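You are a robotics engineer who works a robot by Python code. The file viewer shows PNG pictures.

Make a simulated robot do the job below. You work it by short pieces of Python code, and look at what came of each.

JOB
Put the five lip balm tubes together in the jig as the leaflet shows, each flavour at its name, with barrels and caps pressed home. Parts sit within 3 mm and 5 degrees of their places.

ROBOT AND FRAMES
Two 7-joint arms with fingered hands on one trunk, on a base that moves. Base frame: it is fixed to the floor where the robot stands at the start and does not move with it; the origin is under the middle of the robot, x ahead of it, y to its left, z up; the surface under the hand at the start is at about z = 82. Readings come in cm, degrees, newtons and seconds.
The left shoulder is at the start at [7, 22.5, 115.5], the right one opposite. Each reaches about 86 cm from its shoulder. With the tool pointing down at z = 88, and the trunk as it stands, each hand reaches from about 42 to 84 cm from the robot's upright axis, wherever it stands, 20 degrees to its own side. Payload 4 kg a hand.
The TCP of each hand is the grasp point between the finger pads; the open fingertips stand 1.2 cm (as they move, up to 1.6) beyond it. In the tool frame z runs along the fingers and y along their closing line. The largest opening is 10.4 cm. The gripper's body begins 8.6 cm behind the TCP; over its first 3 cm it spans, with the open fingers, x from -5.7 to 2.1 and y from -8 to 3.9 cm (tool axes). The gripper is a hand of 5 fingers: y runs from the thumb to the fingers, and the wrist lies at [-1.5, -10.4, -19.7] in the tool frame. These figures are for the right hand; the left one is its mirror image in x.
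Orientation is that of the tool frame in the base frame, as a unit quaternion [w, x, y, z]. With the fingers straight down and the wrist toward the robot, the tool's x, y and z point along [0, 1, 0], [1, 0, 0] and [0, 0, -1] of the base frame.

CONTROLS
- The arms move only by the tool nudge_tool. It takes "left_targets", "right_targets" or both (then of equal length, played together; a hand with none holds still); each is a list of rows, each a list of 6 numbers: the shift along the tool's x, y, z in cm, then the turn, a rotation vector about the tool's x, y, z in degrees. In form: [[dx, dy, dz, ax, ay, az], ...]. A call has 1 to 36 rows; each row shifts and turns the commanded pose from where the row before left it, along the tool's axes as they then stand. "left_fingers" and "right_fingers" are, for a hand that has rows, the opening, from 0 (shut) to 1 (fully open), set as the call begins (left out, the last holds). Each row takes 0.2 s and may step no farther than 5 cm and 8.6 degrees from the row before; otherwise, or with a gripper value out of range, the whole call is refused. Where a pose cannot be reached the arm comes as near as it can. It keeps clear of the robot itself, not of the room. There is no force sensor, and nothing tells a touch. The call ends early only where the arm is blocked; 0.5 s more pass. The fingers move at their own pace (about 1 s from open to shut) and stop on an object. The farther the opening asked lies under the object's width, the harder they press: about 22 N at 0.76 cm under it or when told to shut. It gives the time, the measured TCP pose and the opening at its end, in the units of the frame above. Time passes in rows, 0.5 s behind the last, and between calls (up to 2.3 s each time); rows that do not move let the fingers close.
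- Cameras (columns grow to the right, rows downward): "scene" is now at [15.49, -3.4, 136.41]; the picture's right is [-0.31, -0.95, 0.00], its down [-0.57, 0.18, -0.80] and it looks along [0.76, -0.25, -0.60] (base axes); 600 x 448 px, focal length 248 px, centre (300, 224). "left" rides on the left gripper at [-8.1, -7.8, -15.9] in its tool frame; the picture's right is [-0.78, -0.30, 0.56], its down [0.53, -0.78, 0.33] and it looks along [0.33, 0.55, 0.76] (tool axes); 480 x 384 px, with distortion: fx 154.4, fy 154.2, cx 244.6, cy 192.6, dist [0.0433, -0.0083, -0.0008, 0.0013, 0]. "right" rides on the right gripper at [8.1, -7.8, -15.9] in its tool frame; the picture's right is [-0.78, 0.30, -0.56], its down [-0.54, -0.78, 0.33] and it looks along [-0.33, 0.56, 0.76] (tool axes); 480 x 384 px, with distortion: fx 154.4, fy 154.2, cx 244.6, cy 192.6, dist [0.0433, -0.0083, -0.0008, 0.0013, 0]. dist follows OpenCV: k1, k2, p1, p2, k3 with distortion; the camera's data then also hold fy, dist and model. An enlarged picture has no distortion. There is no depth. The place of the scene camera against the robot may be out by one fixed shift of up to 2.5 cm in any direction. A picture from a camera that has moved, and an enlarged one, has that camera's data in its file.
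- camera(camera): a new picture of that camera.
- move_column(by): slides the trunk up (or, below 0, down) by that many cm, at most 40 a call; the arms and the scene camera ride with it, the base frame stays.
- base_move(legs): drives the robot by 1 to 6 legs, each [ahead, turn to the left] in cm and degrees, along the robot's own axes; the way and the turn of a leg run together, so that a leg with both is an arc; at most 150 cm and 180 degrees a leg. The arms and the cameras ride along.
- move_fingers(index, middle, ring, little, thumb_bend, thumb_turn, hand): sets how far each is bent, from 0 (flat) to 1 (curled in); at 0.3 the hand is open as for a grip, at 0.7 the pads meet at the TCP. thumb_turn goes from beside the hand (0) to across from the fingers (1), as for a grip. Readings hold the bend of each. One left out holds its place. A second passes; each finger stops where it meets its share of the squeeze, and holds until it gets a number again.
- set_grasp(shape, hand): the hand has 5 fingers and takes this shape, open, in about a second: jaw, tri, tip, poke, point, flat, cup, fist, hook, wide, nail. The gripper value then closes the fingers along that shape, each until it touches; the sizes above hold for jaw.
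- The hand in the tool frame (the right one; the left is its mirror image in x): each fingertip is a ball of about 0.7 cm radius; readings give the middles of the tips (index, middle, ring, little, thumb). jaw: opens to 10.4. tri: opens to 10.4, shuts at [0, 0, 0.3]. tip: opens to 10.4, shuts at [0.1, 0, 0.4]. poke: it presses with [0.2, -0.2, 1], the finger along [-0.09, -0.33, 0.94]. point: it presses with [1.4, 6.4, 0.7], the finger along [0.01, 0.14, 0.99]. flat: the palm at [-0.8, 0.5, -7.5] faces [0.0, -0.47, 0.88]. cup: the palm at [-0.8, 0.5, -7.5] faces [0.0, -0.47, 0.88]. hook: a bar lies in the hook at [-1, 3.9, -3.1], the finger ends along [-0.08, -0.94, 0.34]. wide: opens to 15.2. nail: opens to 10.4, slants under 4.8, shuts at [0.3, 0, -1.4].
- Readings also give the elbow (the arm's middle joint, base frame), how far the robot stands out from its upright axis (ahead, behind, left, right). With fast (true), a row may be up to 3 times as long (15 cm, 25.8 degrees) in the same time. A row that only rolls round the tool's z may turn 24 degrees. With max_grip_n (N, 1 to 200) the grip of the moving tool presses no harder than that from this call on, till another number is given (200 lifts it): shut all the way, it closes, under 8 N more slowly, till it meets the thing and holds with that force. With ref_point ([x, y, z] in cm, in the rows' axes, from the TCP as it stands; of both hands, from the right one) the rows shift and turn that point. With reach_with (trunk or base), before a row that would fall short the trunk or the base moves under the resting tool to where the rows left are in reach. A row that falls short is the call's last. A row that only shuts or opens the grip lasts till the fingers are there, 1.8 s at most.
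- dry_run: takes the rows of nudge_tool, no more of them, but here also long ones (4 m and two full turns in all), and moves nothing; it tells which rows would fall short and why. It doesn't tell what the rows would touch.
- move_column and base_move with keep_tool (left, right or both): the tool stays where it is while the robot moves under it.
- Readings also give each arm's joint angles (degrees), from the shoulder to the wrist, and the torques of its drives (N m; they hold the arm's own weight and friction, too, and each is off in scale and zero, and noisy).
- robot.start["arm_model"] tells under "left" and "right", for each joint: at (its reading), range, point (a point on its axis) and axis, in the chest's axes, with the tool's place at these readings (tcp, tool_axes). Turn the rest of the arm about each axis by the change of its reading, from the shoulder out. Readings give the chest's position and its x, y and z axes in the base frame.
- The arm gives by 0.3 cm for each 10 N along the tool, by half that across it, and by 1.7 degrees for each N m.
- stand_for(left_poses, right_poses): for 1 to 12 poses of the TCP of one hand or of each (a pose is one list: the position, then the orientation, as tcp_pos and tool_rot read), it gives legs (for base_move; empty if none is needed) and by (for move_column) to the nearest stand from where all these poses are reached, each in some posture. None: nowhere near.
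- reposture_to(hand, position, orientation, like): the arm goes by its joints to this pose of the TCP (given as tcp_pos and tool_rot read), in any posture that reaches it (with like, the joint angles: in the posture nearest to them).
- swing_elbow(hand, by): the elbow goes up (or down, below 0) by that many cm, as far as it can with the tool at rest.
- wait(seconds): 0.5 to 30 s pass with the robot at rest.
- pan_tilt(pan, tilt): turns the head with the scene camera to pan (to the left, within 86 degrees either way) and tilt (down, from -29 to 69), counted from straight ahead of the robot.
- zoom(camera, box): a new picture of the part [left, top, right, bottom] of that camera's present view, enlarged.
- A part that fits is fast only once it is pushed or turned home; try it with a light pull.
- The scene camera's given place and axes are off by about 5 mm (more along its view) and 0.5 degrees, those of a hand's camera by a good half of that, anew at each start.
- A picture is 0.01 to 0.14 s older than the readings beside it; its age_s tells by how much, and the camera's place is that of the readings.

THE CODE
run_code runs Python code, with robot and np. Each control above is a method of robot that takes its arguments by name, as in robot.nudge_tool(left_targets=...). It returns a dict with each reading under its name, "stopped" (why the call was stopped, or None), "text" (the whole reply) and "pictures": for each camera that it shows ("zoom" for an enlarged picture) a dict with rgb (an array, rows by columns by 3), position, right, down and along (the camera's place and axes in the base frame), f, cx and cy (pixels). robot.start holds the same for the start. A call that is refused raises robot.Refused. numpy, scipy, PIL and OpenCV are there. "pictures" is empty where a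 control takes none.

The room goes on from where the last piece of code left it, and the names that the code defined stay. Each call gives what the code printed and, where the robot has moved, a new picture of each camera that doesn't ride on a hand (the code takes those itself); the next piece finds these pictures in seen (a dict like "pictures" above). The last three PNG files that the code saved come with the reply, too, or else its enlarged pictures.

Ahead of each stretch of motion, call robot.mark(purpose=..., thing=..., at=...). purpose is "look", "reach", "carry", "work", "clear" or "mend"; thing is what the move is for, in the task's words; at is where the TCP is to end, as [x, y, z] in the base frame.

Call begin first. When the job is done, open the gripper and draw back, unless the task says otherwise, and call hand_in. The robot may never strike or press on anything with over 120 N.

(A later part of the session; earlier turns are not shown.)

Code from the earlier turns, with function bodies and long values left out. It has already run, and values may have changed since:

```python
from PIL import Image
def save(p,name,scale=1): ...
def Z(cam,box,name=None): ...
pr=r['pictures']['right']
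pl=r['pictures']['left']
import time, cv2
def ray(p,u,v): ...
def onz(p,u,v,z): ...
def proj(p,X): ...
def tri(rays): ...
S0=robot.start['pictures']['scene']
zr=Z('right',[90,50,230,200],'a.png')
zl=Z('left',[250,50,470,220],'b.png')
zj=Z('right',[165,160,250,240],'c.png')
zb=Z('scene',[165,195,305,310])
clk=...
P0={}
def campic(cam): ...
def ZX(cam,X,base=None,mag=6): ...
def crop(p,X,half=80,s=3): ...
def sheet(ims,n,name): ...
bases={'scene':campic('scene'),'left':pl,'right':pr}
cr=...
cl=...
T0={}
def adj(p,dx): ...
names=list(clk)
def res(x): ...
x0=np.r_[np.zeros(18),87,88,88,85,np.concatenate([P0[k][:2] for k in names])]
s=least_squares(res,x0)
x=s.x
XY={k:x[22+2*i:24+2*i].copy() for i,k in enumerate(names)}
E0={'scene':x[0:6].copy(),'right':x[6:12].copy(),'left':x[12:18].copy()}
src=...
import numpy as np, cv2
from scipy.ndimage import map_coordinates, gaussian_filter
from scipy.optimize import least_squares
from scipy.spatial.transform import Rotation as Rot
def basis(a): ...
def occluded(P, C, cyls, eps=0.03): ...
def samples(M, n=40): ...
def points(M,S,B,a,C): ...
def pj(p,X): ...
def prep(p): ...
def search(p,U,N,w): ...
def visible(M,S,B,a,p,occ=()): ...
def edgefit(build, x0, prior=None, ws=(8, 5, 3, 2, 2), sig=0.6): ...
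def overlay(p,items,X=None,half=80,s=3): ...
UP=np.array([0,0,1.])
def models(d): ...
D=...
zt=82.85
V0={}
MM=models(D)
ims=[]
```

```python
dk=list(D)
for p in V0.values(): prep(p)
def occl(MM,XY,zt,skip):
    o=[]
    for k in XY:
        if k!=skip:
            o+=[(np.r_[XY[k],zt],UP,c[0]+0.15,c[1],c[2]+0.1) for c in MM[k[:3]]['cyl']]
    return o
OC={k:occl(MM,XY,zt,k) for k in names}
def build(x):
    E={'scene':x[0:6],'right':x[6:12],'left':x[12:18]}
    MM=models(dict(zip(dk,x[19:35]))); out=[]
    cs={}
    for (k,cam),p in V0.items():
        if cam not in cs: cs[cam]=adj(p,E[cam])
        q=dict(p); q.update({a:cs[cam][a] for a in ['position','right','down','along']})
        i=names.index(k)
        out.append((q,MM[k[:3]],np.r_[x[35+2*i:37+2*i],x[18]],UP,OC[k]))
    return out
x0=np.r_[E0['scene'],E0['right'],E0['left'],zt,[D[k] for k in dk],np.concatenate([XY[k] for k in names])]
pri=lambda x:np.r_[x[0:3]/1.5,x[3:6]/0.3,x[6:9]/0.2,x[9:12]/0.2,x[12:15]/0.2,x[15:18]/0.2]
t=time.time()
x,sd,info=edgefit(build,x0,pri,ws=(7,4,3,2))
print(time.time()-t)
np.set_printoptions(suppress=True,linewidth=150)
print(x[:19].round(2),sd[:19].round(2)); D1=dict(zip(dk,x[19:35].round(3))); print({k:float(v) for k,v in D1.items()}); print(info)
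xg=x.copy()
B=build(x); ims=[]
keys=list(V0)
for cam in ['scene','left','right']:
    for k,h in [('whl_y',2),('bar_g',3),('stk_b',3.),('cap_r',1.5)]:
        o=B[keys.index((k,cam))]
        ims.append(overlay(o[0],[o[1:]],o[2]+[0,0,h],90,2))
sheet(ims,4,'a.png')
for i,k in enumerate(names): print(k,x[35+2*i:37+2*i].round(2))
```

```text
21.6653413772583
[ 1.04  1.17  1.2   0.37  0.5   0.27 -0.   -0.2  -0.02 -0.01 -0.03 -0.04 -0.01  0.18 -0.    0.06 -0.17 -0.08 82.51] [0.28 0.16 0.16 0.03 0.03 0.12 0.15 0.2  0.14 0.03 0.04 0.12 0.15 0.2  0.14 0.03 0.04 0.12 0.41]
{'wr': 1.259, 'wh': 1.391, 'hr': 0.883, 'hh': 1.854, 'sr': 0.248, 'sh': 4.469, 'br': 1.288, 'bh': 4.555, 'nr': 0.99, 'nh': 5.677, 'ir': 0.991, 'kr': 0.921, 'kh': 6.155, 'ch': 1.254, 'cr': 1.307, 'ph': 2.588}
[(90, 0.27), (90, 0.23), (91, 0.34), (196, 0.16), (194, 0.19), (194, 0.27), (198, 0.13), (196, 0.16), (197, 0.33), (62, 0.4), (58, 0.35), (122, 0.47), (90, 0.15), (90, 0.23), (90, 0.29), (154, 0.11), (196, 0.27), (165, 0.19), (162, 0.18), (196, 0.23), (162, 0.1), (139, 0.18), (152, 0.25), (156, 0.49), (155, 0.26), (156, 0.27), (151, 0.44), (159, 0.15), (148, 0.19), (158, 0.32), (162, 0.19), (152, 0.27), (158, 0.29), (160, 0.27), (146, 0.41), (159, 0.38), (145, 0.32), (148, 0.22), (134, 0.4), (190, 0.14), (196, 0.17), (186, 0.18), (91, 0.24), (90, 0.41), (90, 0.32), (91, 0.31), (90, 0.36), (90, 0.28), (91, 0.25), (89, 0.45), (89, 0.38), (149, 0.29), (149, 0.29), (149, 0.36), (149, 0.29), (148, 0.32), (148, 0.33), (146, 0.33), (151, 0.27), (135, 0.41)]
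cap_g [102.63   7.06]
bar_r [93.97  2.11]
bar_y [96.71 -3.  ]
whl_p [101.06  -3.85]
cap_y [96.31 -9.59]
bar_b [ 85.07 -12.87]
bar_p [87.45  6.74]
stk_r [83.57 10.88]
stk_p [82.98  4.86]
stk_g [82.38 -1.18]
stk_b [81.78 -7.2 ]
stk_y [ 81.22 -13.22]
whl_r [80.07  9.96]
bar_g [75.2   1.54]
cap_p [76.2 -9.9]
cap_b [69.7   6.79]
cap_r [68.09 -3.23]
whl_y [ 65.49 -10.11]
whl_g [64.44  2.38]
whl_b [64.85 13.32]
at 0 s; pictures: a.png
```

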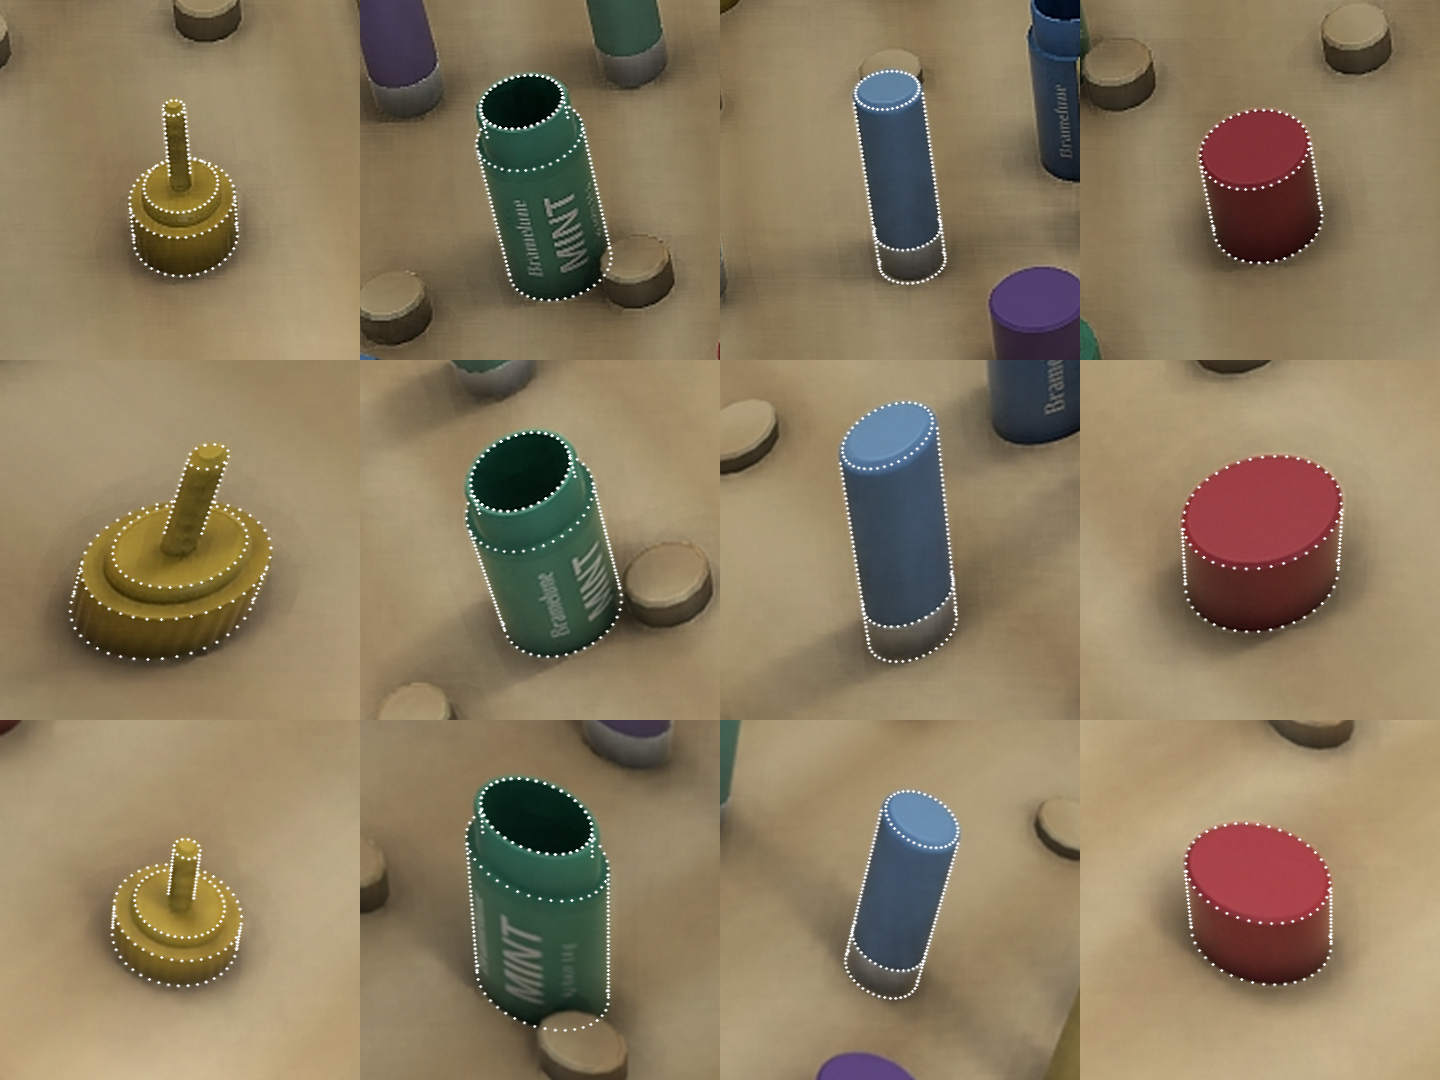

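```python
E={'scene':xg[0:6].copy(),'right':xg[6:12].copy(),'left':xg[12:18].copy()}
XY={k:xg[35+2*i:37+2*i].copy() for i,k in enumerate(names)}; zt=xg[18]
zc=Z('scene',[295,215,405,290])
hs=[(115,251),(201,237),(285,221),(366,206),(446,192)]; hr_=[(133,138),(197,182),(258,223),(315,262),(369,299)]
H0=[]
for a,b in zip(hs,hr_):
    X,e=tri([ray(adj(zc,E['scene']),*a),ray(adj(zj,E['right']),*b)]); H0.append(X); print(X.round(2),np.round(e,2))
VJ={}
for i in range(5):
    for cam in ['scene','right']:
        VJ[i,cam]=ZX(cam,H0[i],adj(bases[cam],E[cam])); prep(VJ[i,cam])
def holeM(r): return dict(cyl=[],circ=[(r,0)],side=[])
def buildj(x):
    return [(adj(p,E[cam]),holeM(x[5]),np.r_[x[0:2]+(i-2)*x[3]*np.array([np.sin(x[4]),-np.cos(x[4])]),x[2]],UP,()) for (i,cam),p in VJ.items()]
d=H0[4]-H0[0]
xj,sd,info=edgefit(buildj,np.r_[np.mean(H0,0),np.linalg.norm(d)/4,np.arctan2(d[0],-d[1]),1.4],None,ws=(6,4,2,2))
print(xj.round(3),np.degrees(xj[4]),info)
B=buildj(xj)
sheet([overlay(o[0],[o[1:]],o[2],50,3) for o in B[0::2]+B[1::2]],5,'a.png')
sc=adj(zc,E['scene'])
print('jig top corners',[onz(sc,*q,xj[2]).round(1) for q in [(50,228),(84,317),(530,234),(471,155)]])
for q,t in [((86,343),(84,317)),((524,258),(530,234))]:
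    Tt=onz(sc,*t,xj[2]); o,dd=ray(sc,*q); s_=((Tt-o)[:2]@dd[:2])/(dd[:2]@dd[:2]); print('bench z',(o+s_*dd).round(2))
s0=adj(S0,E['scene'])
for n,q in dict(edgeL=(0,381),edgeM=(300,316),edgeR=(553,258),leafL=(323,226),leafR=(423,210),leaf2R=(180,241),leaf2L=(31,264),wallL=(190,207),wallR=(440,178),scrapFL=(435,272),scrapBL=(385,224),rackFL=(303,252),rackBR=(325,236)).items(): print(n,onz(s0,*q,82).round(1))
```

```text
[ 66.2  -22.98  83.98] [0.02 0.02]
[ 65.88 -28.02  83.86] [0.01 0.01]
[ 65.54 -33.05  83.94] [0.02 0.02]
[ 65.18 -38.03  83.98] [0.01 0.01]
[ 64.85 -43.06  83.95] [0.03 0.03]
[ 65.604 -33.05   83.881   5.035  -0.067   1.383] -3.8261278724424175 [(40, 0.09), (40, 0.11), (40, 0.11), (40, 0.17), (40, 0.14), (40, 0.13), (40, 0.15), (40, 0.12), (40, 0.18), (40, 0.08)]
jig top corners [array([ 69.2, -20.1,  83.9]), array([ 62.2, -19.7,  83.9]), array([ 60.4, -45.8,  83.9]), array([ 67.3, -46.4,  83.9])]
bench z [ 62.17 -19.87  81.85]
bench z [ 60.33 -45.82  82.01]
edgeL [54.8 49.7 82. ]
edgeM [ 50.1 -12.7  82. ]
edgeR [ 45.1 -94.1  82. ]
leafL [ 82.4 -31.8  82. ]
leafR [ 79.8 -73.7  82. ]
leaf2R [89.6 17.6 82. ]
leaf2L [92.3 60.6 82. ]
wallL [110.9  15.1  82. ]
wallR [ 100.4 -100.4   82. ]
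scrapFL [ 51.7 -55.   82. ]
scrapBL [ 76.5 -54.1  82. ]
rackFL [ 71.7 -20.6  82. ]
rackBR [ 76.9 -30.4  82. ]
at 0 s; pictures: a.png
```

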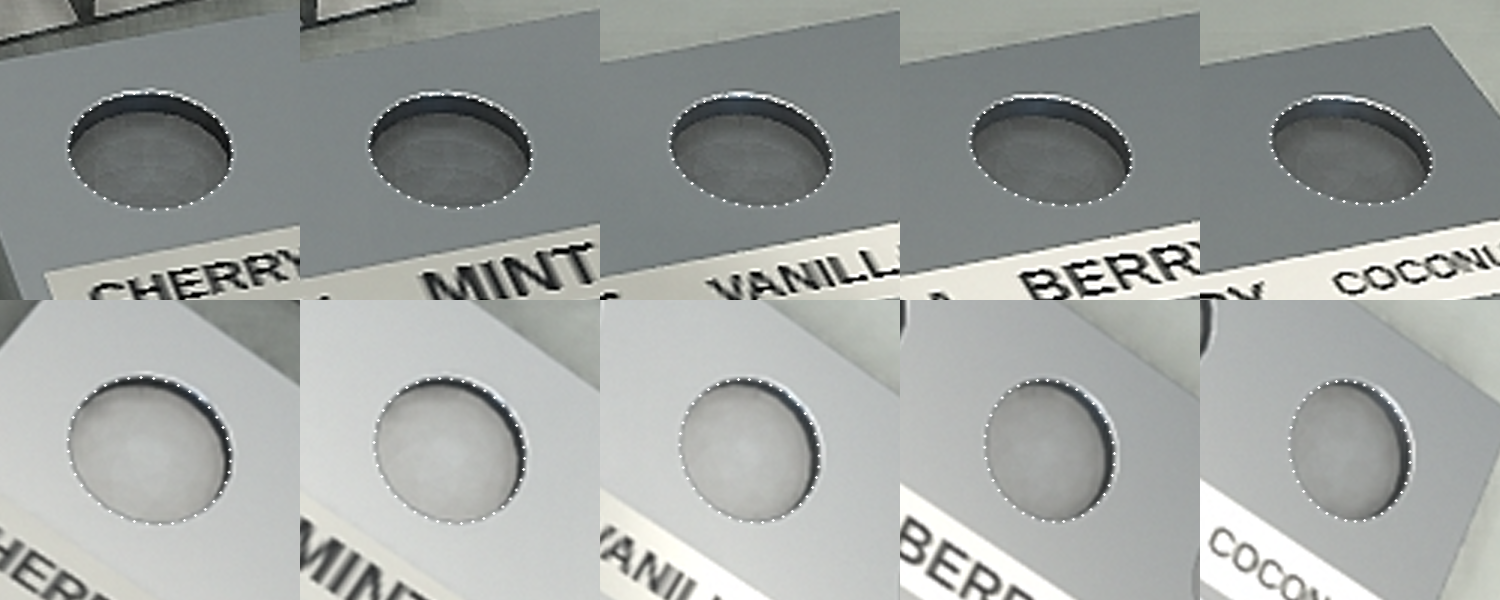

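```python
AM=robot.start['arm_model']['right']
at=np.array(AM['at']); AP=np.array(AM['point']); AX=np.array(AM['axis']); AX/=np.linalg.norm(AX,axis=1)[:,None]; RG=np.array(AM['range'])
def fk(q):
    R=np.eye(3); t=np.zeros(3); pts=[]; axs=[]
    for i in range(7):
        pts.append(R@AP[i]+t); axs.append(R@AX[i])
        Ri=Rot.from_rotvec(AX[i]*np.radians(q[i]-at[i])).as_matrix()
        t=t+R@(AP[i]-Ri@AP[i]); R=R@Ri
    return R@np.array(AM['tcp'])+t,R@np.array(AM['tool_axes']).T,np.array(pts),np.array(axs)
R0=np.array([[0,1,0],[1,0,0],[0,0,-1.]]).T
def Rz(a): return Rot.from_euler('z',a,degrees=True).as_matrix()
def RT(yaw,tilt=0,pitch=0): return Rz(yaw)@R0@Rot.from_euler('y',tilt,degrees=True).as_matrix()@Rot.from_euler('x',pitch,degrees=True).as_matrix()
def quat(R): q=Rot.from_matrix(R).as_quat(); return [float(q[3]),float(q[0]),float(q[1]),float(q[2])]
def q2R(q): return Rot.from_quat([q[1],q[2],q[3],q[0]]).as_matrix()
for pts in [[('cap_g',10),('whl_p',10),('whl_y',0),('whl_b',20)]]:
    poses=[list(np.r_[XY[k],85])+quat(RT(y)) for k,y in pts]+[[65,-43,86]+quat(RT(-10)),[66,-23,86]+quat(RT(0))]
    poses=[[float(v) for v in p] for p in poses]
    print(robot.stand_for(right_poses=poses))
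a=adj(pr,E['right']); b=adj(pl,E['left'])
for z in (10,20,30):
    print('base rim z',z,[onz(a,u/2,v/2,z).round(0)[:2] for u,v in [(0,560),(80,563),(140,585),(172,630),(160,700),(125,765)]],[onz(b,u/2,v/2,z).round(0)[:2] for u,v in [(958,598),(880,597),(810,615),(780,670),(795,765)]])
p=Z('scene',[0,250,600,448],'a.png')
for n,q in dict(foot=(455,368),footL=(55,437)).items(): print(n,onz(s0,*q,0).round(1))
```

```text
{'stopped': None, 'text': 'legs: [[0.0, 18.4], [23.72, 0.0], [0.0, 41.6]]\nby: 10.0', 'legs': [[0.0, 18.4], [23.72, 0.0], [0.0, 41.6]], 'by': 10.0, 'pictures': {}}
base rim z 10 [array([22., 15.]), array([25.,  4.]), array([24., -8.]), array([ 18., -20.]), array([  7., -27.]), array([ -3., -28.])] [array([ 23., -17.]), array([26., -6.]), array([26.,  7.]), array([18., 20.]), array([ 4., 28.])]
base rim z 20 [array([24., 12.]), array([27.,  2.]), array([26., -9.]), array([ 20., -20.]), array([ 10., -26.]), array([  0., -27.])] [array([ 25., -14.]), array([28., -5.]), array([28.,  8.]), array([21., 19.]), array([ 8., 26.])]
base rim z 30 [array([26.,  9.]), array([28., -0.]), array([ 28., -11.]), array([ 22., -20.]), array([ 13., -26.]), array([  4., -27.])] [array([ 27., -12.]), array([30., -3.]), array([29.,  8.]), array([23., 18.]), array([11., 25.])]
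foot [ 46.6 -95.7   0. ]
footL [76.7 90.1  0. ]
at 0 s; pictures: scene, a.png
```

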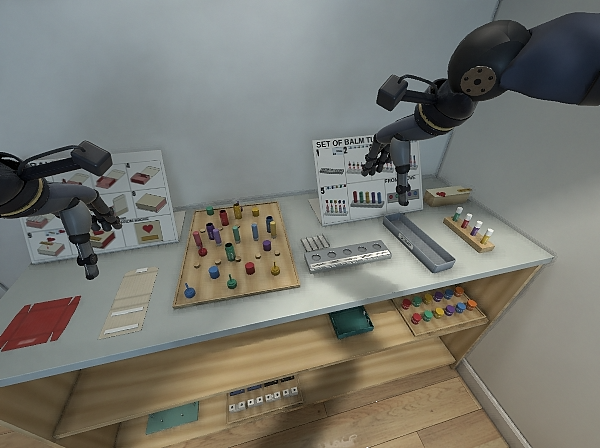

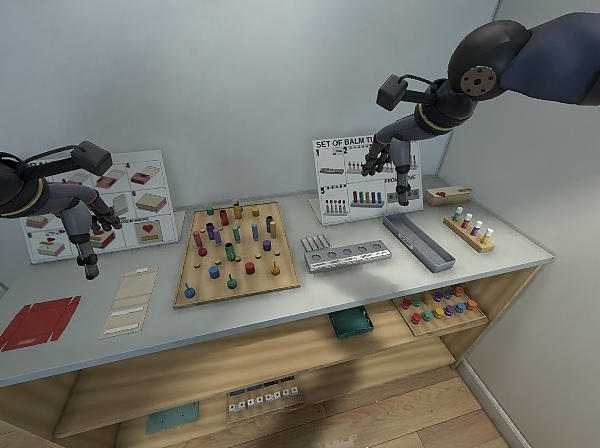

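```python
def ony(p,u,v,y):
    o,d=ray(p,u,v); return o+d*(y-o[1])/d[1]
print('mid shelf right end',ony(s0,489,322,-93).round(1),' low shelf right end',ony(s0,455,363,-93).round(1))
for z in (5,10,15,20,25): print(z,onz(s0,300,413,z).round(1),onz(s0,180,445,z).round(1),onz(s0,450,363,z).round(1))
def ik(P,R,q0,elbow=None,it=60):
    q=np.array(q0,float)
    for _ in range(it):
        p,Rq,pts,axs=fk(q)
        e=np.r_[P-p,Rot.from_matrix(R@Rq.T).as_rotvec()*20]
        J=np.vstack([np.cross(axs,p-pts).T,axs.T*20])
        Jp=J.T@np.linalg.inv(J@J.T+0.5*np.eye(6))
        mid=RG.mean(1); hw=(RG[:,1]-RG[:,0])/2
        g=-((q-mid)/hw)**3*0.25
        dq=Jp@e+(np.eye(7)-np.linalg.pinv(J)@J)@g
        dq*=min(1,0.3/abs(dq).max())
        q=np.clip(q+np.degrees(dq),RG[:,0],RG[:,1])
    p,Rq,pts,axs=fk(q)
    return q,np.linalg.norm(P-p)+np.linalg.norm(Rot.from_matrix(R@Rq.T).as_rotvec()*20),pts
def toch(P,R,st):
    Rb=Rz(st[2]); return Rb.T@(np.array(P)-[st[0],st[1],115.4+st[3]]),Rb.T@R
tests=[('cap_g',np.r_[XY['cap_g'],85],15),('whl_p',np.r_[XY['whl_p'],84],5),('whl_y',np.r_[XY['whl_y'],84],0),('whl_yhi',np.r_[XY['whl_y'],98],0),('whl_g',np.r_[XY['whl_g'],84],15),('whl_b',np.r_[XY['whl_b'],84],30),('whl_r',np.r_[XY['whl_r'],84],90),('whl_r-',np.r_[XY['whl_r'],84],-45),
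 ('j0',[66,-23,86],0),('j0hi',[66,-23,101],0),('j4',[65,-43,86],-10)]
for st in [(22,12,20,0),(22,8,30,0),(24,10,20,5),(26,12,10,5),(22,5,40,5),(28,14,0,5)]:
    print(st)
    for n,P,y in tests:
        q,e,pts=ik(*toch(P,RT(y),st),[20,60,0,100,70,-60,40])
        print('  ',n,q.round(0),round(e,1),pts[3].round(0))
```

```text
mid shelf right end [ 46.9 -93.   43.7]  low shelf right end [ 47.  -93.    6.6]
5 [ 51.4 -12.8   5. ] [56. 37.  5.] [ 48.1 -91.7   5. ]
10 [ 50.1 -12.4  10. ] [54.5 35.5 10. ] [ 47.  -88.4  10. ]
15 [ 48.8 -12.   15. ] [53. 34. 15.] [ 45.8 -85.   15. ]
20 [ 47.4 -11.6  20. ] [51.5 32.6 20. ] [ 44.6 -81.6  20. ]
25 [ 46.1 -11.2  25. ] [50.1 31.1 25. ] [ 43.4 -78.2  25. ]
(22, 12, 20, 0)
   cap_g [ 62.  32. -49.  56.  44. -60.  22.] 0.0 [ 33. -39. -12.]
   whl_p [ 54.  45. -46.  66.  43. -61.  29.] 0.0 [ 28. -45. -13.]
   whl_y [-32.  42.  20. 144.  24. -84.  43.] 2.0 [ -4. -45. -21.]
   whl_yhi [-26.  66.  44. 144.  59. -99.  58.] 6.9 [  3. -53. -11.]
   whl_g [ 19.  67. -47. 144.  21. -84.  74.] 2.5 [ 13. -52. -13.]
   whl_b [ 39.  48. -63. 137.  24. -87.  64.] 0.0 [ 22. -46. -18.]
   whl_r [ 47.  50. -48.  92.  88. -68. -42.] 0.0 [ 24. -47. -14.]
   whl_r- [  60.   34.  -72.  101.   34. -115.  118.] 0.4 [ 32. -39. -14.]
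   j0 [-33.  28.  52. 136.  46. -84.   8.] 0.0 [ -7. -39. -25.]
   j0hi [ -33.   51.   73.  138.   69. -102.   25.] 0.0 [ -3. -49. -16.]
   j4 [-29.  31.  74. 107.  54. -85. -15.] 0.0 [ -6. -41. -24.]
(22, 8, 30, 0)
   cap_g [ 56.  44. -47.  66.  44. -63.  30.] 0.0 [ 28. -44. -13.]
   whl_p [ 46.  57. -42.  76.  44. -62.  39.] 0.0 [ 22. -50. -12.]
   whl_y [-37.  24.  29. 144.  18. -88.  34.] 7.5 [ -9. -37. -25.]
   whl_yhi [ -35.   56.   58.  144.   59. -106.   59.] 11.9 [ -2. -51. -14.]
   whl_g [ 11.  72. -43. 144.  17. -88.  84.] 7.0 [ 11. -53. -11.]
   whl_b [ 34.  52. -59. 140.  21. -92.  71.] 0.0 [ 20. -47. -17.]
   whl_r [ 37.  59. -41.  99.  87. -64. -36.] 0.0 [ 19. -50. -13.]
   whl_r- [  65.   43.  -79.  105.   43. -114.  130.] 0.0 [ 30. -44. -10.]
   j0 [-37.  16.  63. 141.  45. -86.   6.] 0.0 [-11. -33. -25.]
   j0hi [ -41.   42.   87.  144.   71. -106.   26.] 0.0 [ -8. -46. -18.]
   j4 [-35.  21.  86. 112.  55. -86. -16.] 0.0 [-10. -36. -25.]
(24, 10, 20, 5)
   cap_g [ 56.  30. -49.  57.  39. -57.  26.] 0.0 [ 32. -38. -15.]
   whl_p [ 48.  42. -44.  68.  38. -59.  34.] 0.0 [ 27. -44. -16.]
   whl_y [-35.  39.   9. 144.  11. -77.  46.] 0.0 [ -6. -43. -22.]
   whl_yhi [-31.  61.  32. 144.  43. -96.  61.] 12.1 [  1. -52. -14.]
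   whl_g [  6.  56. -44. 142.   7. -85.  69.] 0.0 [ 10. -49. -20.]
   whl_b [ 22.  39. -56. 133.  10. -87.  56.] 0.0 [ 18. -42. -24.]
   whl_r [ 41.  46. -49.  93.  82. -64. -41.] 0.0 [ 24. -45. -17.]
   whl_r- [  20.   -7.  -15.   98.  -40. -107.   64.] 0.0 [ 20. -18. -30.]
   j0 [-35.  18.  46. 136.  38. -78.   4.] 0.0 [-10. -34. -26.]
   j0hi [-36.  42.  66. 144.  61. -97.  23.] 0.4 [ -6. -46. -19.]
   j4 [-29.  23.  71. 109.  51. -80. -19.] 0.0 [ -7. -37. -26.]
(26, 12, 10, 5)
   cap_g [ 60.  18. -54.  51.  39. -55.  22.] 0.0 [ 35. -31. -15.]
   whl_p [ 53.  31. -50.  63.  37. -58.  30.] 0.0 [ 31. -38. -16.]
   whl_y [ -1.  75. -38. 142.  12. -70.  80.] 0.0 [  8. -54. -10.]
   whl_yhi [-13.  84.   7. 144.  46. -82.  75.] 10.2 [  8. -55.  -4.]
   whl_g [ 12.  48. -49. 140.   8. -85.  60.] 0.0 [ 13. -46. -22.]
   whl_b [ 26.  33. -61. 131.  11. -86.  51.] 0.0 [ 20. -39. -25.]
   whl_r [ 47.  37. -56.  89.  82. -66. -44.] 0.0 [ 28. -41. -18.]
   whl_r- [  22.   -8.  -26.   95.  -36. -108.   67.] 0.0 [ 21. -17. -30.]
   j0 [-32.  29.  34. 135.  37. -75.   9.] 0.0 [ -7. -40. -25.]
   j0hi [-30.  52.  53. 143.  61. -92.  27.] 0.0 [ -2. -49. -17.]
   j4 [-26.  30.  58. 108.  51. -77. -15.] 0.0 [ -4. -40. -25.]
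(22, 5, 40, 5)
   cap_g [ 42.  53. -39.  71.  41. -58.  36.] 0.0 [ 22. -48. -14.]
   whl_p [ 25.  66. -31.  80.  43. -55.  47.] 0.0 [ 15. -52. -12.]
   whl_y [-45.   6.  32. 144.  10. -75.  28.] 4.3 [-15. -27. -24.]
   whl_yhi [ -43.   29.   57.  144.   41. -104.   46.] 17.7 [-11. -40. -21.]
   whl_g [-16.  69. -30. 144.   3. -85.  90.] 3.7 [  5. -53. -13.]
   whl_b [ 10.  52. -44. 138.   9. -88.  70.] 0.0 [ 12. -47. -21.]
   whl_r [ 16.  65. -27. 101.  86. -54. -36.] 0.0 [ 13. -52. -14.]
   whl_r- [  16.    3.   -1.  106.  -37. -113.   68.] 0.0 [ 18. -24. -31.]
   j0 [-39.  -2.  68. 139.  41. -78.  -4.] 0.0 [-13. -23. -26.]
   j0hi [-45.  21.  91. 144.  65. -99.  18.] 3.1 [-14. -36. -21.]
   j4 [-36.   8.  93. 110.  54. -80. -23.] 0.0 [-12. -29. -26.]
(28, 14, 0, 5)
   cap_g [ 64.   7. -58.  42.  42. -53.  18.] 0.0 [ 37. -25. -14.]
   whl_p [ 58.  21. -55.  56.  38. -56.  26.] 0.0 [ 34. -33. -16.]
   whl_y [  9.  65. -43. 139.  15. -72.  67.] 0.0 [ 11. -52. -15.]
   whl_yhi [ 47.  76. -52. 144.  46. -83.  71.] 6.3 [ 15. -54.  -6.]
   whl_g [ 17.  43. -55. 138.  10. -84.  53.] 0.0 [ 15. -44. -24.]
   whl_b [ 29.  28. -67. 129.  12. -85.  46.] 0.0 [ 22. -36. -26.]
   whl_r [ 52.  27. -61.  84.  82. -68. -47.] 0.0 [ 31. -36. -18.]
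   whl_r- [  25.   -9.  -37.   92.  -30. -109.   71.] 0.0 [ 22. -16. -29.]
   j0 [-28.  47.  19. 132.  39. -68.  20.] 0.0 [ -2. -47. -20.]
   j0hi [-22.  64.  37. 139.  63. -84.  31.] 0.0 [  3. -53. -13.]
   j4 [-22.  39.  43. 105.  53. -73. -11.] 0.0 [ -1. -45. -23.]
at 0 s; pictures: none, as the robot has not moved
```

```python
robot.mark(purpose='reach',thing='cherry twist base',at=[80.0,10.0,84.0])
r=robot.set_grasp(shape='tri',hand='right'); print(r['text'])
p=Z('scene',[345,60,485,215],'a.png')
save(campic('right'),'b.png',2)
```

```text
time: 0.9
left_tcp_pos: [54.99, 19.23, 110.29]
left_tool_rot: [-0.001, 0.707, 0.707, -0.001]
left_grip_width: 10.39
left_shape: jaw
left_bend: [0.3, 0.3, 0.3, 0.3, 0.3, 0.97]
left_fingertips: [[-0.57, 5.84, 0.29], [1.1, 5.83, 0.36], [2.7, 6.01, -0.07], [4.33, 5.71, -1.91], [-0.01, -5.97, 0.2]]
left_joint angles: [70.0, 32.3, -33.8, 109.2, 48.3, -115.2, 43.3]
left_joint torques: [13.17, 1.48, 5.44, 0.32, -0.56, 0.6, 0.01]
left_elbow: [33.95, 39.32, 107.16]
right_tcp_pos: [51.4, -29.65, 115.23]
right_tool_rot: [0.001, 0.707, 0.707, -0.001]
right_grip_width: 10.2
right_shape: tri
right_bend: [0.31, 0.3, 0.92, 0.92, 0.3, 0.97]
right_fingertips: [[0.87, 5.87, 0.3], [-0.85, 5.91, 0.42], [-2.49, -0.7, -5.02], [-3.58, -0.81, -5.62], [-0.04, -5.93, 0.19]]
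right_joint angles: [-15.4, 129.5, 29.9, 109.9, 104.8, -56.2, 42.4]
right_joint torques: [9.21, 7.3, 6.55, -2.49, -0.23, 0.69, -0.15]
right_elbow: [14.33, -47.26, 136.07]
trunk travel left (down, up): [-65.0, 29.0]
robot x, y, heading: [0.18, -0.09, 0.1]
stands out: [62.7, 27.0, 47.0, 55.5]
chest position: [0.08, -0.0, 115.41]
chest axes: [[1.0, 0.0, -0.0001], [0.0, 1.0, 0.0], [0.0001, 0.0, 1.0]]
head pan, tilt: [-17.9, 36.7]
at 1 s; pictures: scene, a.png, b.png
```

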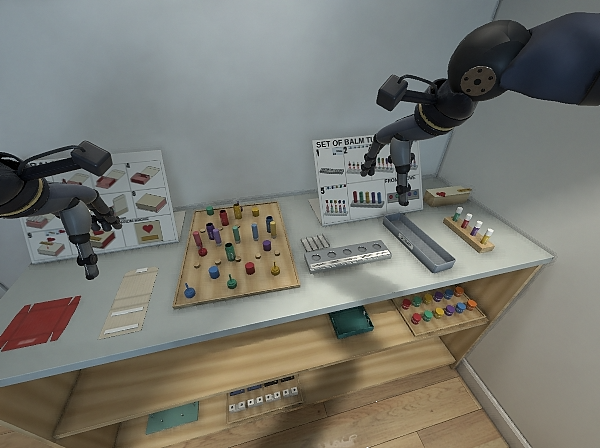

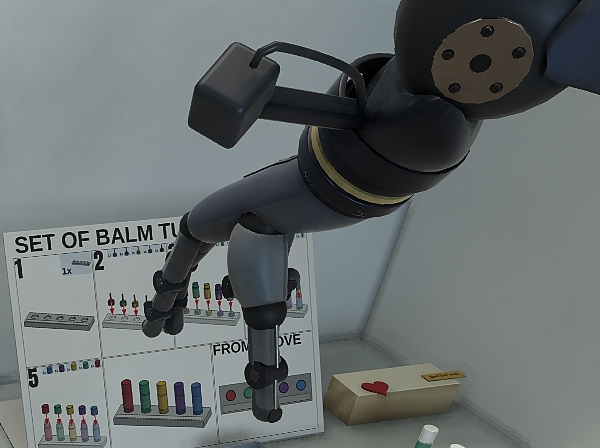

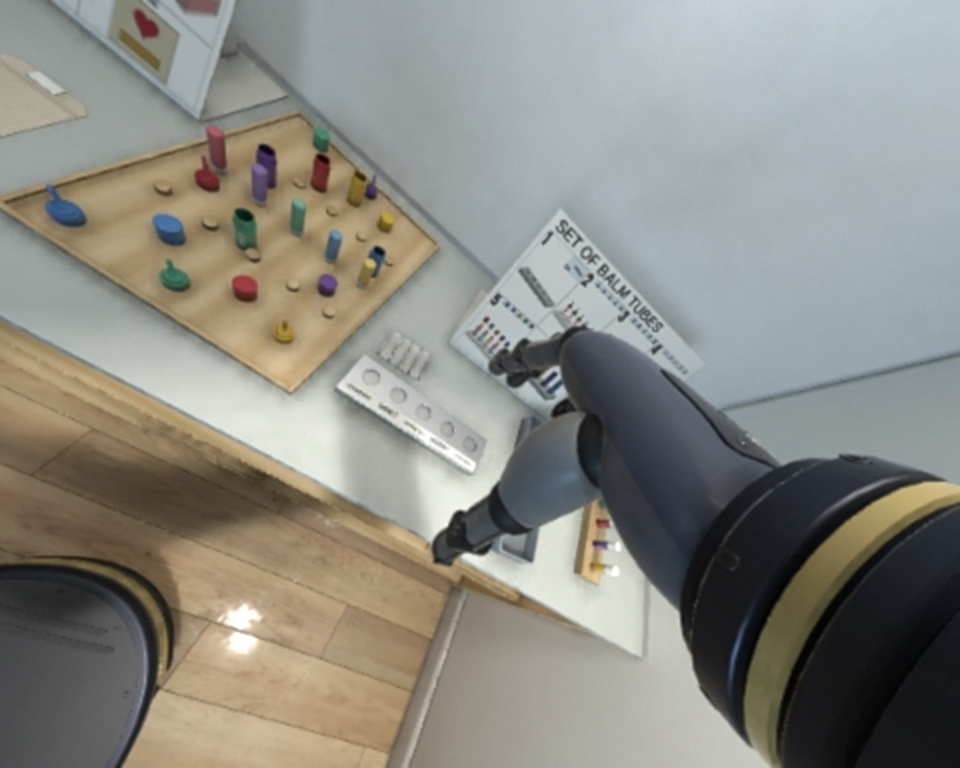

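```python
Rt=q2R(r['right_tool_rot']); Pt=np.array(r['right_tcp_pos'])
p=adj(Z('scene',[352,115,452,210]),E['scene'])
im=cv2.resize(p['rgb'],None,fx=2,fy=2,interpolation=cv2.INTER_CUBIC)
im=np.clip((im/255.)**0.6*255,0,255).astype(np.uint8)
for t in r['right_fingertips']:
    u,v=proj(p,Pt+Rt@t)[0]*2; cv2.circle(im,(int(u),int(v)),int(0.7*p['f']*2/((Pt+Rt@t-p['position'])@p['along'])),(255,0,0),1)
Image.fromarray(im).save('a.png'); ph=p
p2=adj(Z('right',[205,150,335,290]),E['right'])
im=cv2.resize(p2['rgb'],None,fx=2,fy=2,interpolation=cv2.INTER_CUBIC)
im=np.clip((im/255.)**0.6*255,0,255).astype(np.uint8)
for t in r['right_fingertips']:
    u,v=proj(p2,Pt+Rt@t)[0]*2; cv2.circle(im,(int(u),int(v)),int(0.7*p2['f']*2/((Pt+Rt@t-p2['position'])@p2['along'])),(255,0,0),1)
Image.fromarray(im).save('b.png')
```

```text
at 1 s; pictures: a.png, b.png
```

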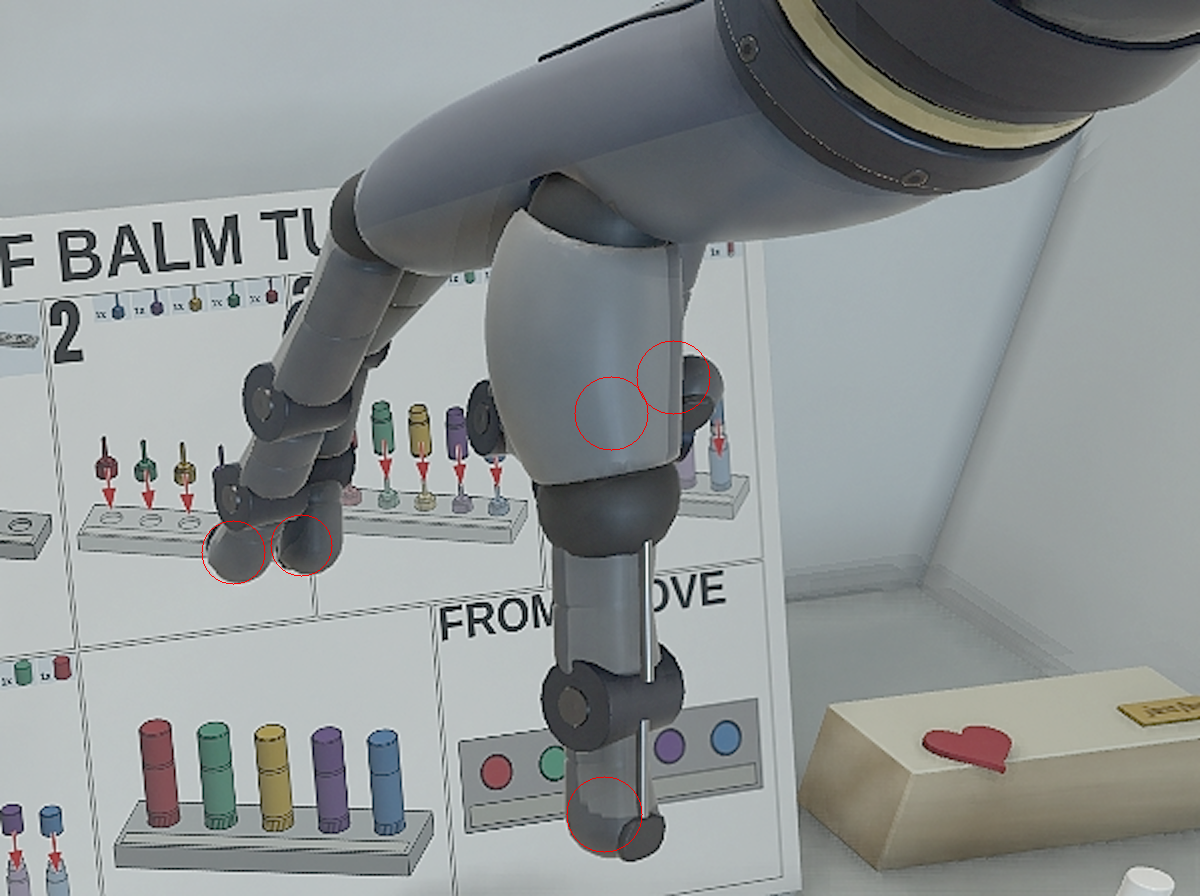

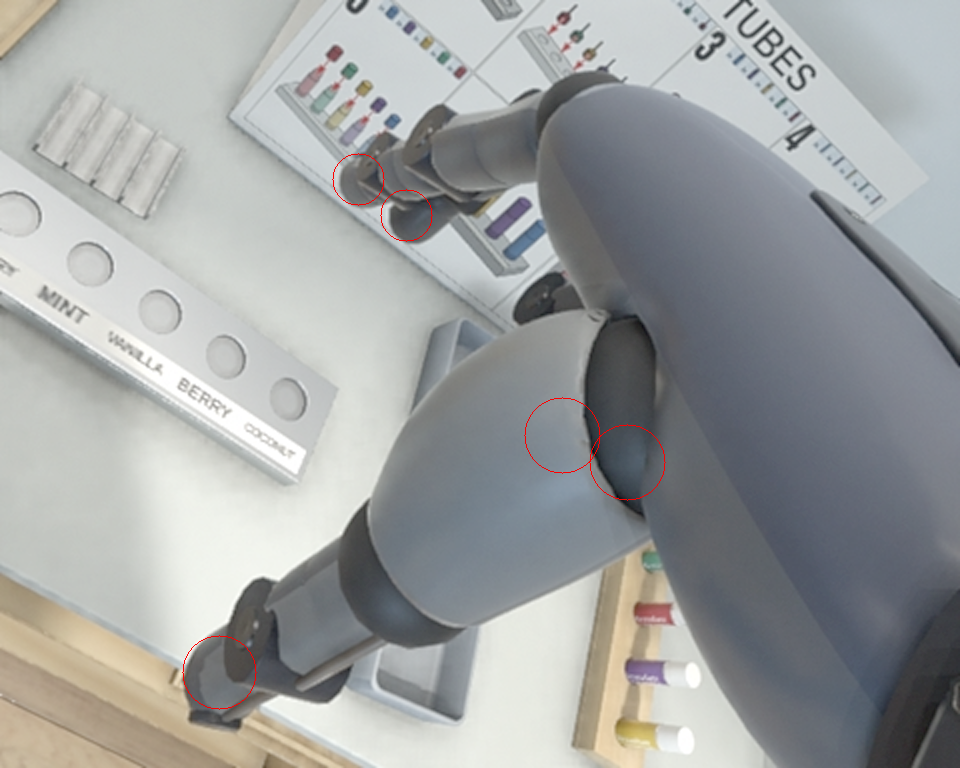

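```python
for n,a_,b_ in [('iDIP',(232,497),(373,160)),('iPIP',(260,403),(425,140)),('iMCP',(368,220),(590,120)),('tIP',(573,705),(250,630)),('tMCP',(608,510),(410,570)),('ringk',(483,418),(540,297))]:
    X,e=tri([ray(ph,a_[0]/2,a_[1]/2),ray(p2,b_[0]/2,b_[1]/2)]); print(n,(Rt.T@(X-Pt)).round(1),np.round(e,2))
o,d=ray(ph,700/2,415/2); o=Rt.T@(o-Pt); d=Rt.T@d
print('little knuckle',[(o+d*(xx-o[0])/d[0]).round(1) for xx in (-4,-4.5,-5)])
```

```text
iDIP [ 1.4  5.3 -1.3] [0.05 0.05]
iPIP [ 1.5  4.6 -3.6] [0.1 0.1]
iMCP [ 0.6  3.5 -7.6] [0.06 0.06]
tIP [ 0.8 -5.4 -1.9] [0.04 0.04]
tMCP [ 0.1 -4.2 -5. ] [0.03 0.03]
ringk [-2.6  3.1 -3.4] [0.02 0.02]
little knuckle [array([-4. , -1.3, -5. ]), array([-4.5, -0.7, -4.7]), array([-5. , -0.2, -4.5])]
at 1 s; pictures: none, as the robot has not moved
```

```python
# rescale to the known pitch (5.0 and 6.0 cm)
sc_=0.993; C0=np.array([45.5,-5.2,128.7])
def rs(X): return C0+(np.array(X)-C0)*sc_
PX={k:rs(np.r_[XY[k],xg[18]]) for k in names}
HJ=[rs(np.r_[xj[0:2]+(i-2)*xj[3]*np.array([np.sin(xj[4]),-np.cos(xj[4])]),xj[2]]) for i in range(5)]
D={k:float(v*sc_) for k,v in D1.items()}; D['nr']=1.12; D['hr']=0.93
MM=models(D); ZT=PX['whl_r'][2]; print(ZT,HJ)
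zb_=adj(zb,E['scene'])
PEG=[rs(onz(zb_,u,v,xg[18]+0.8))[:2] for u,v in [(174,136),(243,127),(310,119),(375,111),(151,269),(233,257),(312,246),(389,234),(464,223)]]
print(np.round(PEG,1))
def handcaps(w):
    h=w/2+0.7; P=[]
    def cap(a,b,ra,rb):
        for t in np.linspace(0,1,7): P.append(np.r_[np.array(a)*(1-t)+np.array(b)*t,ra*(1-t)+rb*t])
    for s,xm in ((0.87,0.6),(-0.85,-1.1)):
        ch=[(s,h,0.5),(s,h*0.8+0.8,-1.2),(0.5*(s+xm),h*0.4+2.4,-3.4),(xm,3.5,-7.6)]
        for a,b,ra,rb in zip(ch[:-1],ch[1:],(0.72,0.88,0.95),(0.88,0.95,1.0)): cap(a,b,ra,rb)
    ch=[(0,-h,0.5),(0,-(h*0.75+1.0),-1.8),(0.1,-(h*0.3+2.6),-5),(0.1,-3.4,-7),(0,-3.2,-9.5)]
    for a,b,ra,rb in zip(ch[:-1],ch[1:],(0.75,0.95,1.15,1.6),(0.95,1.15,1.6,1.6)): cap(a,b,ra,rb)
    for ch in ([(-2.8,3.3,-7.6),(-2.8,3.1,-3.4),(-2.6,0.6,-3.6),(-2.5,-0.7,-5)],[(-4.5,2.6,-8),(-4.3,2.5,-4.3),(-4,0.3,-4.4),(-3.6,-0.8,-5.6)]):
        for a,b in zip(ch[:-1],ch[1:]): cap(a,b,0.9,0.9)
    return np.array(P)
def obst(rem):
    o=[(np.r_[p,ZT],0.87,0,0.8) for p in PEG]
    for k in rem: o+=[(PX[k],)+tuple(c) for c in MM[k[:3]]['cyl']]
    return o
def clear(P,R,w,obs,sweep=True):
    Hc=handcaps(w); Q=P+Hc[:,:3]@R.T; m=9
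    for B,r_,z0,z1 in obs:
        dr=np.maximum(np.hypot(*(Q[:,:2]-B[:2]).T)-r_,0); dz=np.maximum(Q[:,2]-B[2]-z1,0)
        m=min(m,(np.hypot(dr,dz)-Hc[:,3]).min())
    return m
GH={'whl':1.1+0.5,'bar':3.6+0.5,'stk':5.2+0.5,'cap':1.6+0.5}
WO={'whl':3.7,'bar':3.9,'stk':3.2,'cap':3.9}
order=[t+'_'+c for t in ['whl','bar','stk','cap'] for c in 'rgypb']
yaws=np.arange(-75,106,15); print('     ',yaws)
CL={}
for i,k in enumerate(order):
    ob=obst(order[i+1:])
    CL[k]=np.array([clear(PX[k]+[0,0,GH[k[:3]]],RT(y),WO[k[:3]],ob) for y in yaws]); print(k,CL[k].round(1))
```

```text
82.83374236685898 [array([ 66.13010165, -22.87798955,  84.19444078]), array([ 65.79647049, -27.86664521,  84.19444078]), array([ 65.46283932, -32.85530086,  84.19444078]), array([ 65.12920816, -37.84395652,  84.19444078]), array([ 64.795577  , -42.83261218,  84.19444078])]
[[ 91.5   9.8]
 [ 90.9   3.8]
 [ 90.2  -2.1]
 [ 89.6  -7.9]
 [ 75.   11.6]
 [ 74.4   5.5]
 [ 73.7  -0.4]
 [ 73.2  -6.4]
 [ 72.6 -12.3]]
      [-75 -60 -45 -30 -15   0  15  30  45  60  75  90 105]
whl_r [ 0.5  0.6  0.4 -0.1 -0.9 -1.  -1.  -1.  -1.  -0.9 -0.9 -0.9 -0.9]
whl_g [1.5 1.6 1.5 1.6 1.8 2.  1.7 1.7 1.7 1.6 1.9 1.9 1.9]
whl_y [3.1 3.6 3.3 3.2 3.4 3.2 3.1 2.5 2.2 2.2 2.2 2.1 2.2]
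whl_p [ 0.2  0.7  0.3 -0.5 -1.  -0.9 -0.2  0.6  1.4  2.1  2.5  1.8  1.1]
whl_b [2.9 2.9 2.9 2.9 2.7 2.8 3.  3.4 3.6 4.1 4.5 3.8 3.3]
bar_r [0.6 0.8 0.6 0.8 1.  1.3 1.8 2.  2.3 2.6 2.1 1.4 0.9]
bar_g [2.1 2.2 2.5 2.5 2.5 2.4 2.  2.1 2.  2.  2.1 2.1 2.1]
bar_y [2.  2.1 2.5 3.1 3.1 3.2 3.4 3.6 3.  2.5 2.1 2.1 2.3]
bar_p [ 1.1  0.9  0.7  1.   1.2  0.5  0.  -0.   0.4  1.1  1.9  1.4  0.8]
bar_b [ 0.9  1.3  1.1  0.4 -0.4 -1.  -0.8 -0.2  0.6  1.4  2.1  1.7  1.4]
stk_r [1.6 1.8 2.3 2.6 3.  3.3 3.6 3.2 2.6 2.1 1.8 1.7 2. ]
stk_g [1.6 1.8 2.3 2.6 3.  3.3 3.  2.4 1.9 1.6 1.6 1.7 1.6]
stk_y [2.  2.4 2.8 2.8 2.9 3.2 3.  2.4 1.9 1.6 1.6 1.7 1.6]
stk_p [6.7 6.3 6.  5.9 5.9 6.  5.9 6.  6.2 6.6 7.1 7.4 6.8]
stk_b [4.1 4.6 4.5 4.  3.5 3.2 3.  2.9 3.1 3.4 3.8 4.3 4.8]
cap_r [2.3 1.9 1.9 2.1 1.9 2.  2.2 2.3 2.2 2.3 2.8 3.4 3. ]
cap_g [8.  7.9 7.3 7.  6.8 7.  7.3 7.6 7.9 8.4 9.  8.3 7.7]
cap_y [4.2 3.5 2.9 2.5 2.4 2.5 2.9 3.5 4.1 4.8 4.8 4.1 3.4]
cap_p [0.9 0.6 0.5 0.8 1.4 1.1 0.6 0.3 0.4 0.7 1.3 0.8 0.5]
cap_b [2.  1.4 1.  0.8 1.  0.8 0.9 1.3 1.9 2.6 3.2 3.5 2.9]
at 1 s; pictures: none, as the robot has not moved
```

```python
def rotm(a,t):
    K=np.array([[0,-a[2],a[1]],[a[2],0,-a[0]],[-a[1],a[0],0]]); return np.eye(3)+np.sin(t)*K+(1-np.cos(t))*K@K
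TCP0=np.array(AM['tcp']); TA0=Rot.from_matrix(np.array(AM['tool_axes']).T).as_matrix()
def fk(q):
    R=np.eye(3); t=np.zeros(3); pts=np.zeros((7,3)); axs=np.zeros((7,3)); dq=np.radians(np.array(q)-at)
    for i in range(7):
        pts[i]=R@AP[i]+t; axs[i]=R@AX[i]; Ri=rotm(AX[i],dq[i]); t=t+R@(AP[i]-Ri@AP[i]); R=R@Ri
    return R@TCP0+t,R@TA0,pts,axs
# all postures on a grid of the first joint: shoulder and wrist are spherical
SH=AP[1].copy(); WR=TA0.T@(AP[5]-TCP0)
q4s=np.arange(2,144.1,1.); d4=[]
for v in q4s:
    q=at.copy(); q[3]=v; d4.append(np.linalg.norm(fk(q)[2][5]-SH))
d4=np.array(d4); print(WR,[(a,round(b,1)) for a,b in zip(q4s[::10],d4[::10])],d4[-1])
def dist(P,R,st):
    p,Rc=toch(P,R,st); return np.linalg.norm(p+Rc@WR-SH)
def margin(P,R,st):
    best=-99;bq=None
    for q0 in ([20,60,0,100,70,-60,40],[50,30,-60,90,20,-90,90]):
        q,e,pts=ik(*toch(P,R,st),q0,it=30)
        m=min((q-RG[:,0]).min(),(RG[:,1]-q).min())-e*5
        if m>best: best,bq=m,q
        if m>12: break
    return best,bq
res_=[]
for by in range(0,31,5):
  for hd in range(0,61,10):
    for dz in (-5,0,5,10):
        st=(22+0.066*(by-10),by,hd,dz)
        far=max(dist(PX['whl_p']+[0,0,1.6],RT(40),st),min(dist(PX['cap_g']+[0,0,2],RT(y),st) for y in (0,15,30)))
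        near=min([max(min(dist(PX[k]+[0,0,h],RT(y),st) for h in (1.6,8)) for y in (0,15,30,45,60)) for k in ('whl_y','whl_g','whl_b','cap_r')]+[dist(HJ[0]+[0,0,14],RT(10),st)])
        if far<61.5 and near>26:
            m,q=margin(PX['whl_r']+[0,0,5],RT(-50),st)
            res_.append((st,round(far,1),round(near,1),round(m,1),q.round(0)))
for x_ in res_: print(x_)
```

```text
[ -1.50173981 -10.44060035 -19.71954974] [(np.float64(2.0), np.float64(64.1)), (np.float64(12.0), np.float64(64.1)), (np.float64(22.0), np.float64(63.6)), (np.float64(32.0), np.float64(62.6)), (np.float64(42.0), np.float64(61.2)), (np.float64(52.0), np.float64(59.3)), (np.float64(62.0), np.float64(56.9)), (np.float64(72.0), np.float64(54.1)), (np.float64(82.0), np.float64(50.9)), (np.float64(92.0), np.float64(47.4)), (np.float64(102.0), np.float64(43.4)), (np.float64(112.0), np.float64(39.1)), (np.float64(122.0), np.float64(34.6)), (np.float64(132.0), np.float64(29.7)), (np.float64(142.0), np.float64(24.7))] 23.65554794374331
((22.0, 10, 20, 5), np.float64(59.7), np.float64(26.1), np.float64(-6.2), array([  61.,   30.,  -74.,   96.,   35., -115.,  124.]))
((22.0, 10, 20, 10), np.float64(61.3), np.float64(27.5), np.float64(0.0), array([  28.,    7.,  -29.,   92.,  -21., -115.,   84.]))
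((22.33, 15, 10, -5), np.float64(61.1), np.float64(27.3), np.float64(4.9), array([  89.,   26.,  -93.,   98.,   60., -110.,  127.]))
((22.33, 15, 20, 5), np.float64(59.9), np.float64(26.0), np.float64(-3.4), array([  58.,   38.,  -71.,  103.,   35., -115.,  122.]))
((22.33, 15, 20, 10), np.float64(61.4), np.float64(28.3), np.float64(-1.0), array([  24.,   14.,  -27.,   99.,  -16., -115.,   84.]))
((22.33, 15, 30, 10), np.float64(59.0), np.float64(26.2), np.float64(-2.1), array([  34.,   45.,  -51.,  108.,   22., -115.,  119.]))
((22.66, 20, 10, -5), np.float64(61.5), np.float64(27.7), np.float64(4.6), array([  87.,   35.,  -91.,  104.,   57., -110.,  124.]))
((22.99, 25, 60, 10), np.float64(61.0), np.float64(26.6), np.float64(14.2), array([ -19.,    5.,   55.,  128.,  -13., -101.,   55.]))
((23.32, 30, 60, 0), np.float64(60.9), np.float64(26.3), np.float64(8.5), array([ 46., 133., -93., 136.,  48., -65., 136.]))
at 1 s; pictures: none, as the robot has not moved
```

```python
Pcur=np.array(r['right_tcp_pos']); Rcur=RT(0)
def rows_from(P,R,poses):
    rows=[]
    for Q,Rq in poses:
        rows.append([float(v) for v in np.r_[R.T@(np.array(Q)-P),np.degrees(Rot.from_matrix(R.T@Rq).as_rotvec())]]); P=np.array(Q); R=Rq
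    return rows
def virt(st,poses):
    out=[]
    for P,R in poses:
        p,Rc=toch(P,R,st); out.append((p+[0,0,115.4],Rc))
    return out
def pick(k,y,h=None,up=8):
    g=PX[k]+[0,0,GH[k[:3]]]; return [(g+[0,0,up],RT(y)),(g,RT(y)),(g+[0,0,up],RT(y))]
def put(i,y,h,up=8):
    g=HJ[i]+[0,0,h]; return [(g+[0,0,up],RT(y)),(g,RT(y)),(g+[0,0,up],RT(y))]
for st in [(22,10,20,5),(22.3,15,20,5),(22.3,15,10,-5),(22.3,15,20,10)]:
    print(st)
    o=robot.dry_run(right_targets=rows_from(Pcur,Rcur,virt(st,pick('whl_r',-45)+put(0,0,1)+pick('whl_g',30)+put(1,10,1)+pick('whl_y',30)+put(2,10,1))))
    print(o['text'])
    o=robot.dry_run(right_targets=rows_from(Pcur,Rcur,virt(st,put(2,10,1)+pick('whl_p',40)+put(3,10,1)+pick('cap_g',15)+put(0,10,7))))
    print(o['text'])
print(o.keys())
```

```text
(22, 10, 20, 5)
right hand would fall short: row 1, 2, 3, 4, 7, 8, 9, 10 (row 1: joint 1, 2 at its end (1 is at the shoulder); short by 5.3 cm and 11.0 degrees; another posture of the arm reaches the last pose; with reach_with the robot looks for a place from which the rows are in reach)
right fingertips at the last pose, as now bent (base frame): [[32.1, -55.3, 87.9], [31.8, -57.1, 87.8], [25.1, -57.5, 93.2], [24.6, -58.5, 93.8], [20.4, -54.2, 88.0]]
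every row is in reach
right fingertips at the last pose, as now bent (base frame): [[36.1, -46.2, 93.9], [35.9, -48.0, 93.8], [29.1, -48.4, 99.2], [28.6, -49.4, 99.8], [24.4, -45.0, 94.0]]
(22.3, 15, 20, 5)
right hand would fall short: row 1, 2, 3, 7, 8, 9, 10 (row 1: joint 1, 2 at its end (1 is at the shoulder); short by 1.6 cm and 3.0 degrees; another posture of the arm reaches the last pose; with reach_with the robot looks for a place from which the rows are in reach)
right fingertips at the last pose, as now bent (base frame): [[30.1, -59.9, 87.9], [29.9, -61.7, 87.8], [23.1, -62.1, 93.2], [22.6, -63.1, 93.8], [18.4, -58.8, 88.0]]
every row is in reach
right fingertips at the last pose, as now bent (base frame): [[34.1, -50.8, 93.9], [33.9, -52.5, 93.8], [27.1, -53.0, 99.2], [26.6, -54.0, 99.8], [22.4, -49.6, 94.0]]
(22.3, 15, 10, -5)
right hand would fall short: row 1, 2, 3, 7, 8, 9, 10 (row 1: joint 1, 2 at its end (1 is at the shoulder); short by 4.1 cm and 10.0 degrees; another posture of the arm reaches the last pose; with reach_with the robot looks for a place from which the rows are in reach)
right fingertips at the last pose, as now bent (base frame): [[40.0, -53.8, 97.9], [40.1, -55.6, 97.8], [33.5, -57.2, 103.2], [33.2, -58.3, 103.8], [28.3, -54.7, 98.0]]
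every row is in reach
right fingertips at the last pose, as now bent (base frame): [[42.4, -44.1, 103.9], [42.5, -45.9, 103.8], [35.9, -47.5, 109.2], [35.6, -48.6, 109.8], [30.7, -45.0, 104.0]]
(22.3, 15, 20, 10)
right hand would fall short: row 1, 2, 3, 4, 8 (row 1: joint 1, 2 at its end (1 is at the shoulder); short by 4.6 cm and 9.0 degrees; another posture of the arm reaches the last pose; with reach_with the robot looks for a place from which the rows are in reach)
right fingertips at the last pose, as now bent (base frame): [[30.1, -59.9, 82.9], [29.8, -61.7, 82.8], [23.1, -62.1, 88.2], [22.6, -63.2, 88.8], [18.4, -58.8, 83.0]]
every row is in reach
right fingertips at the last pose, as now bent (base frame): [[34.1, -50.8, 88.9], [33.9, -52.6, 88.8], [27.1, -53.0, 94.2], [26.6, -54.0, 94.8], [22.4, -49.6, 89.0]]
dict_keys(['stopped', 'text', 'every row is in reach', 'right fingertips at the last pose, as now bent (base frame)', 'pictures'])
at 1 s; pictures: scene
```

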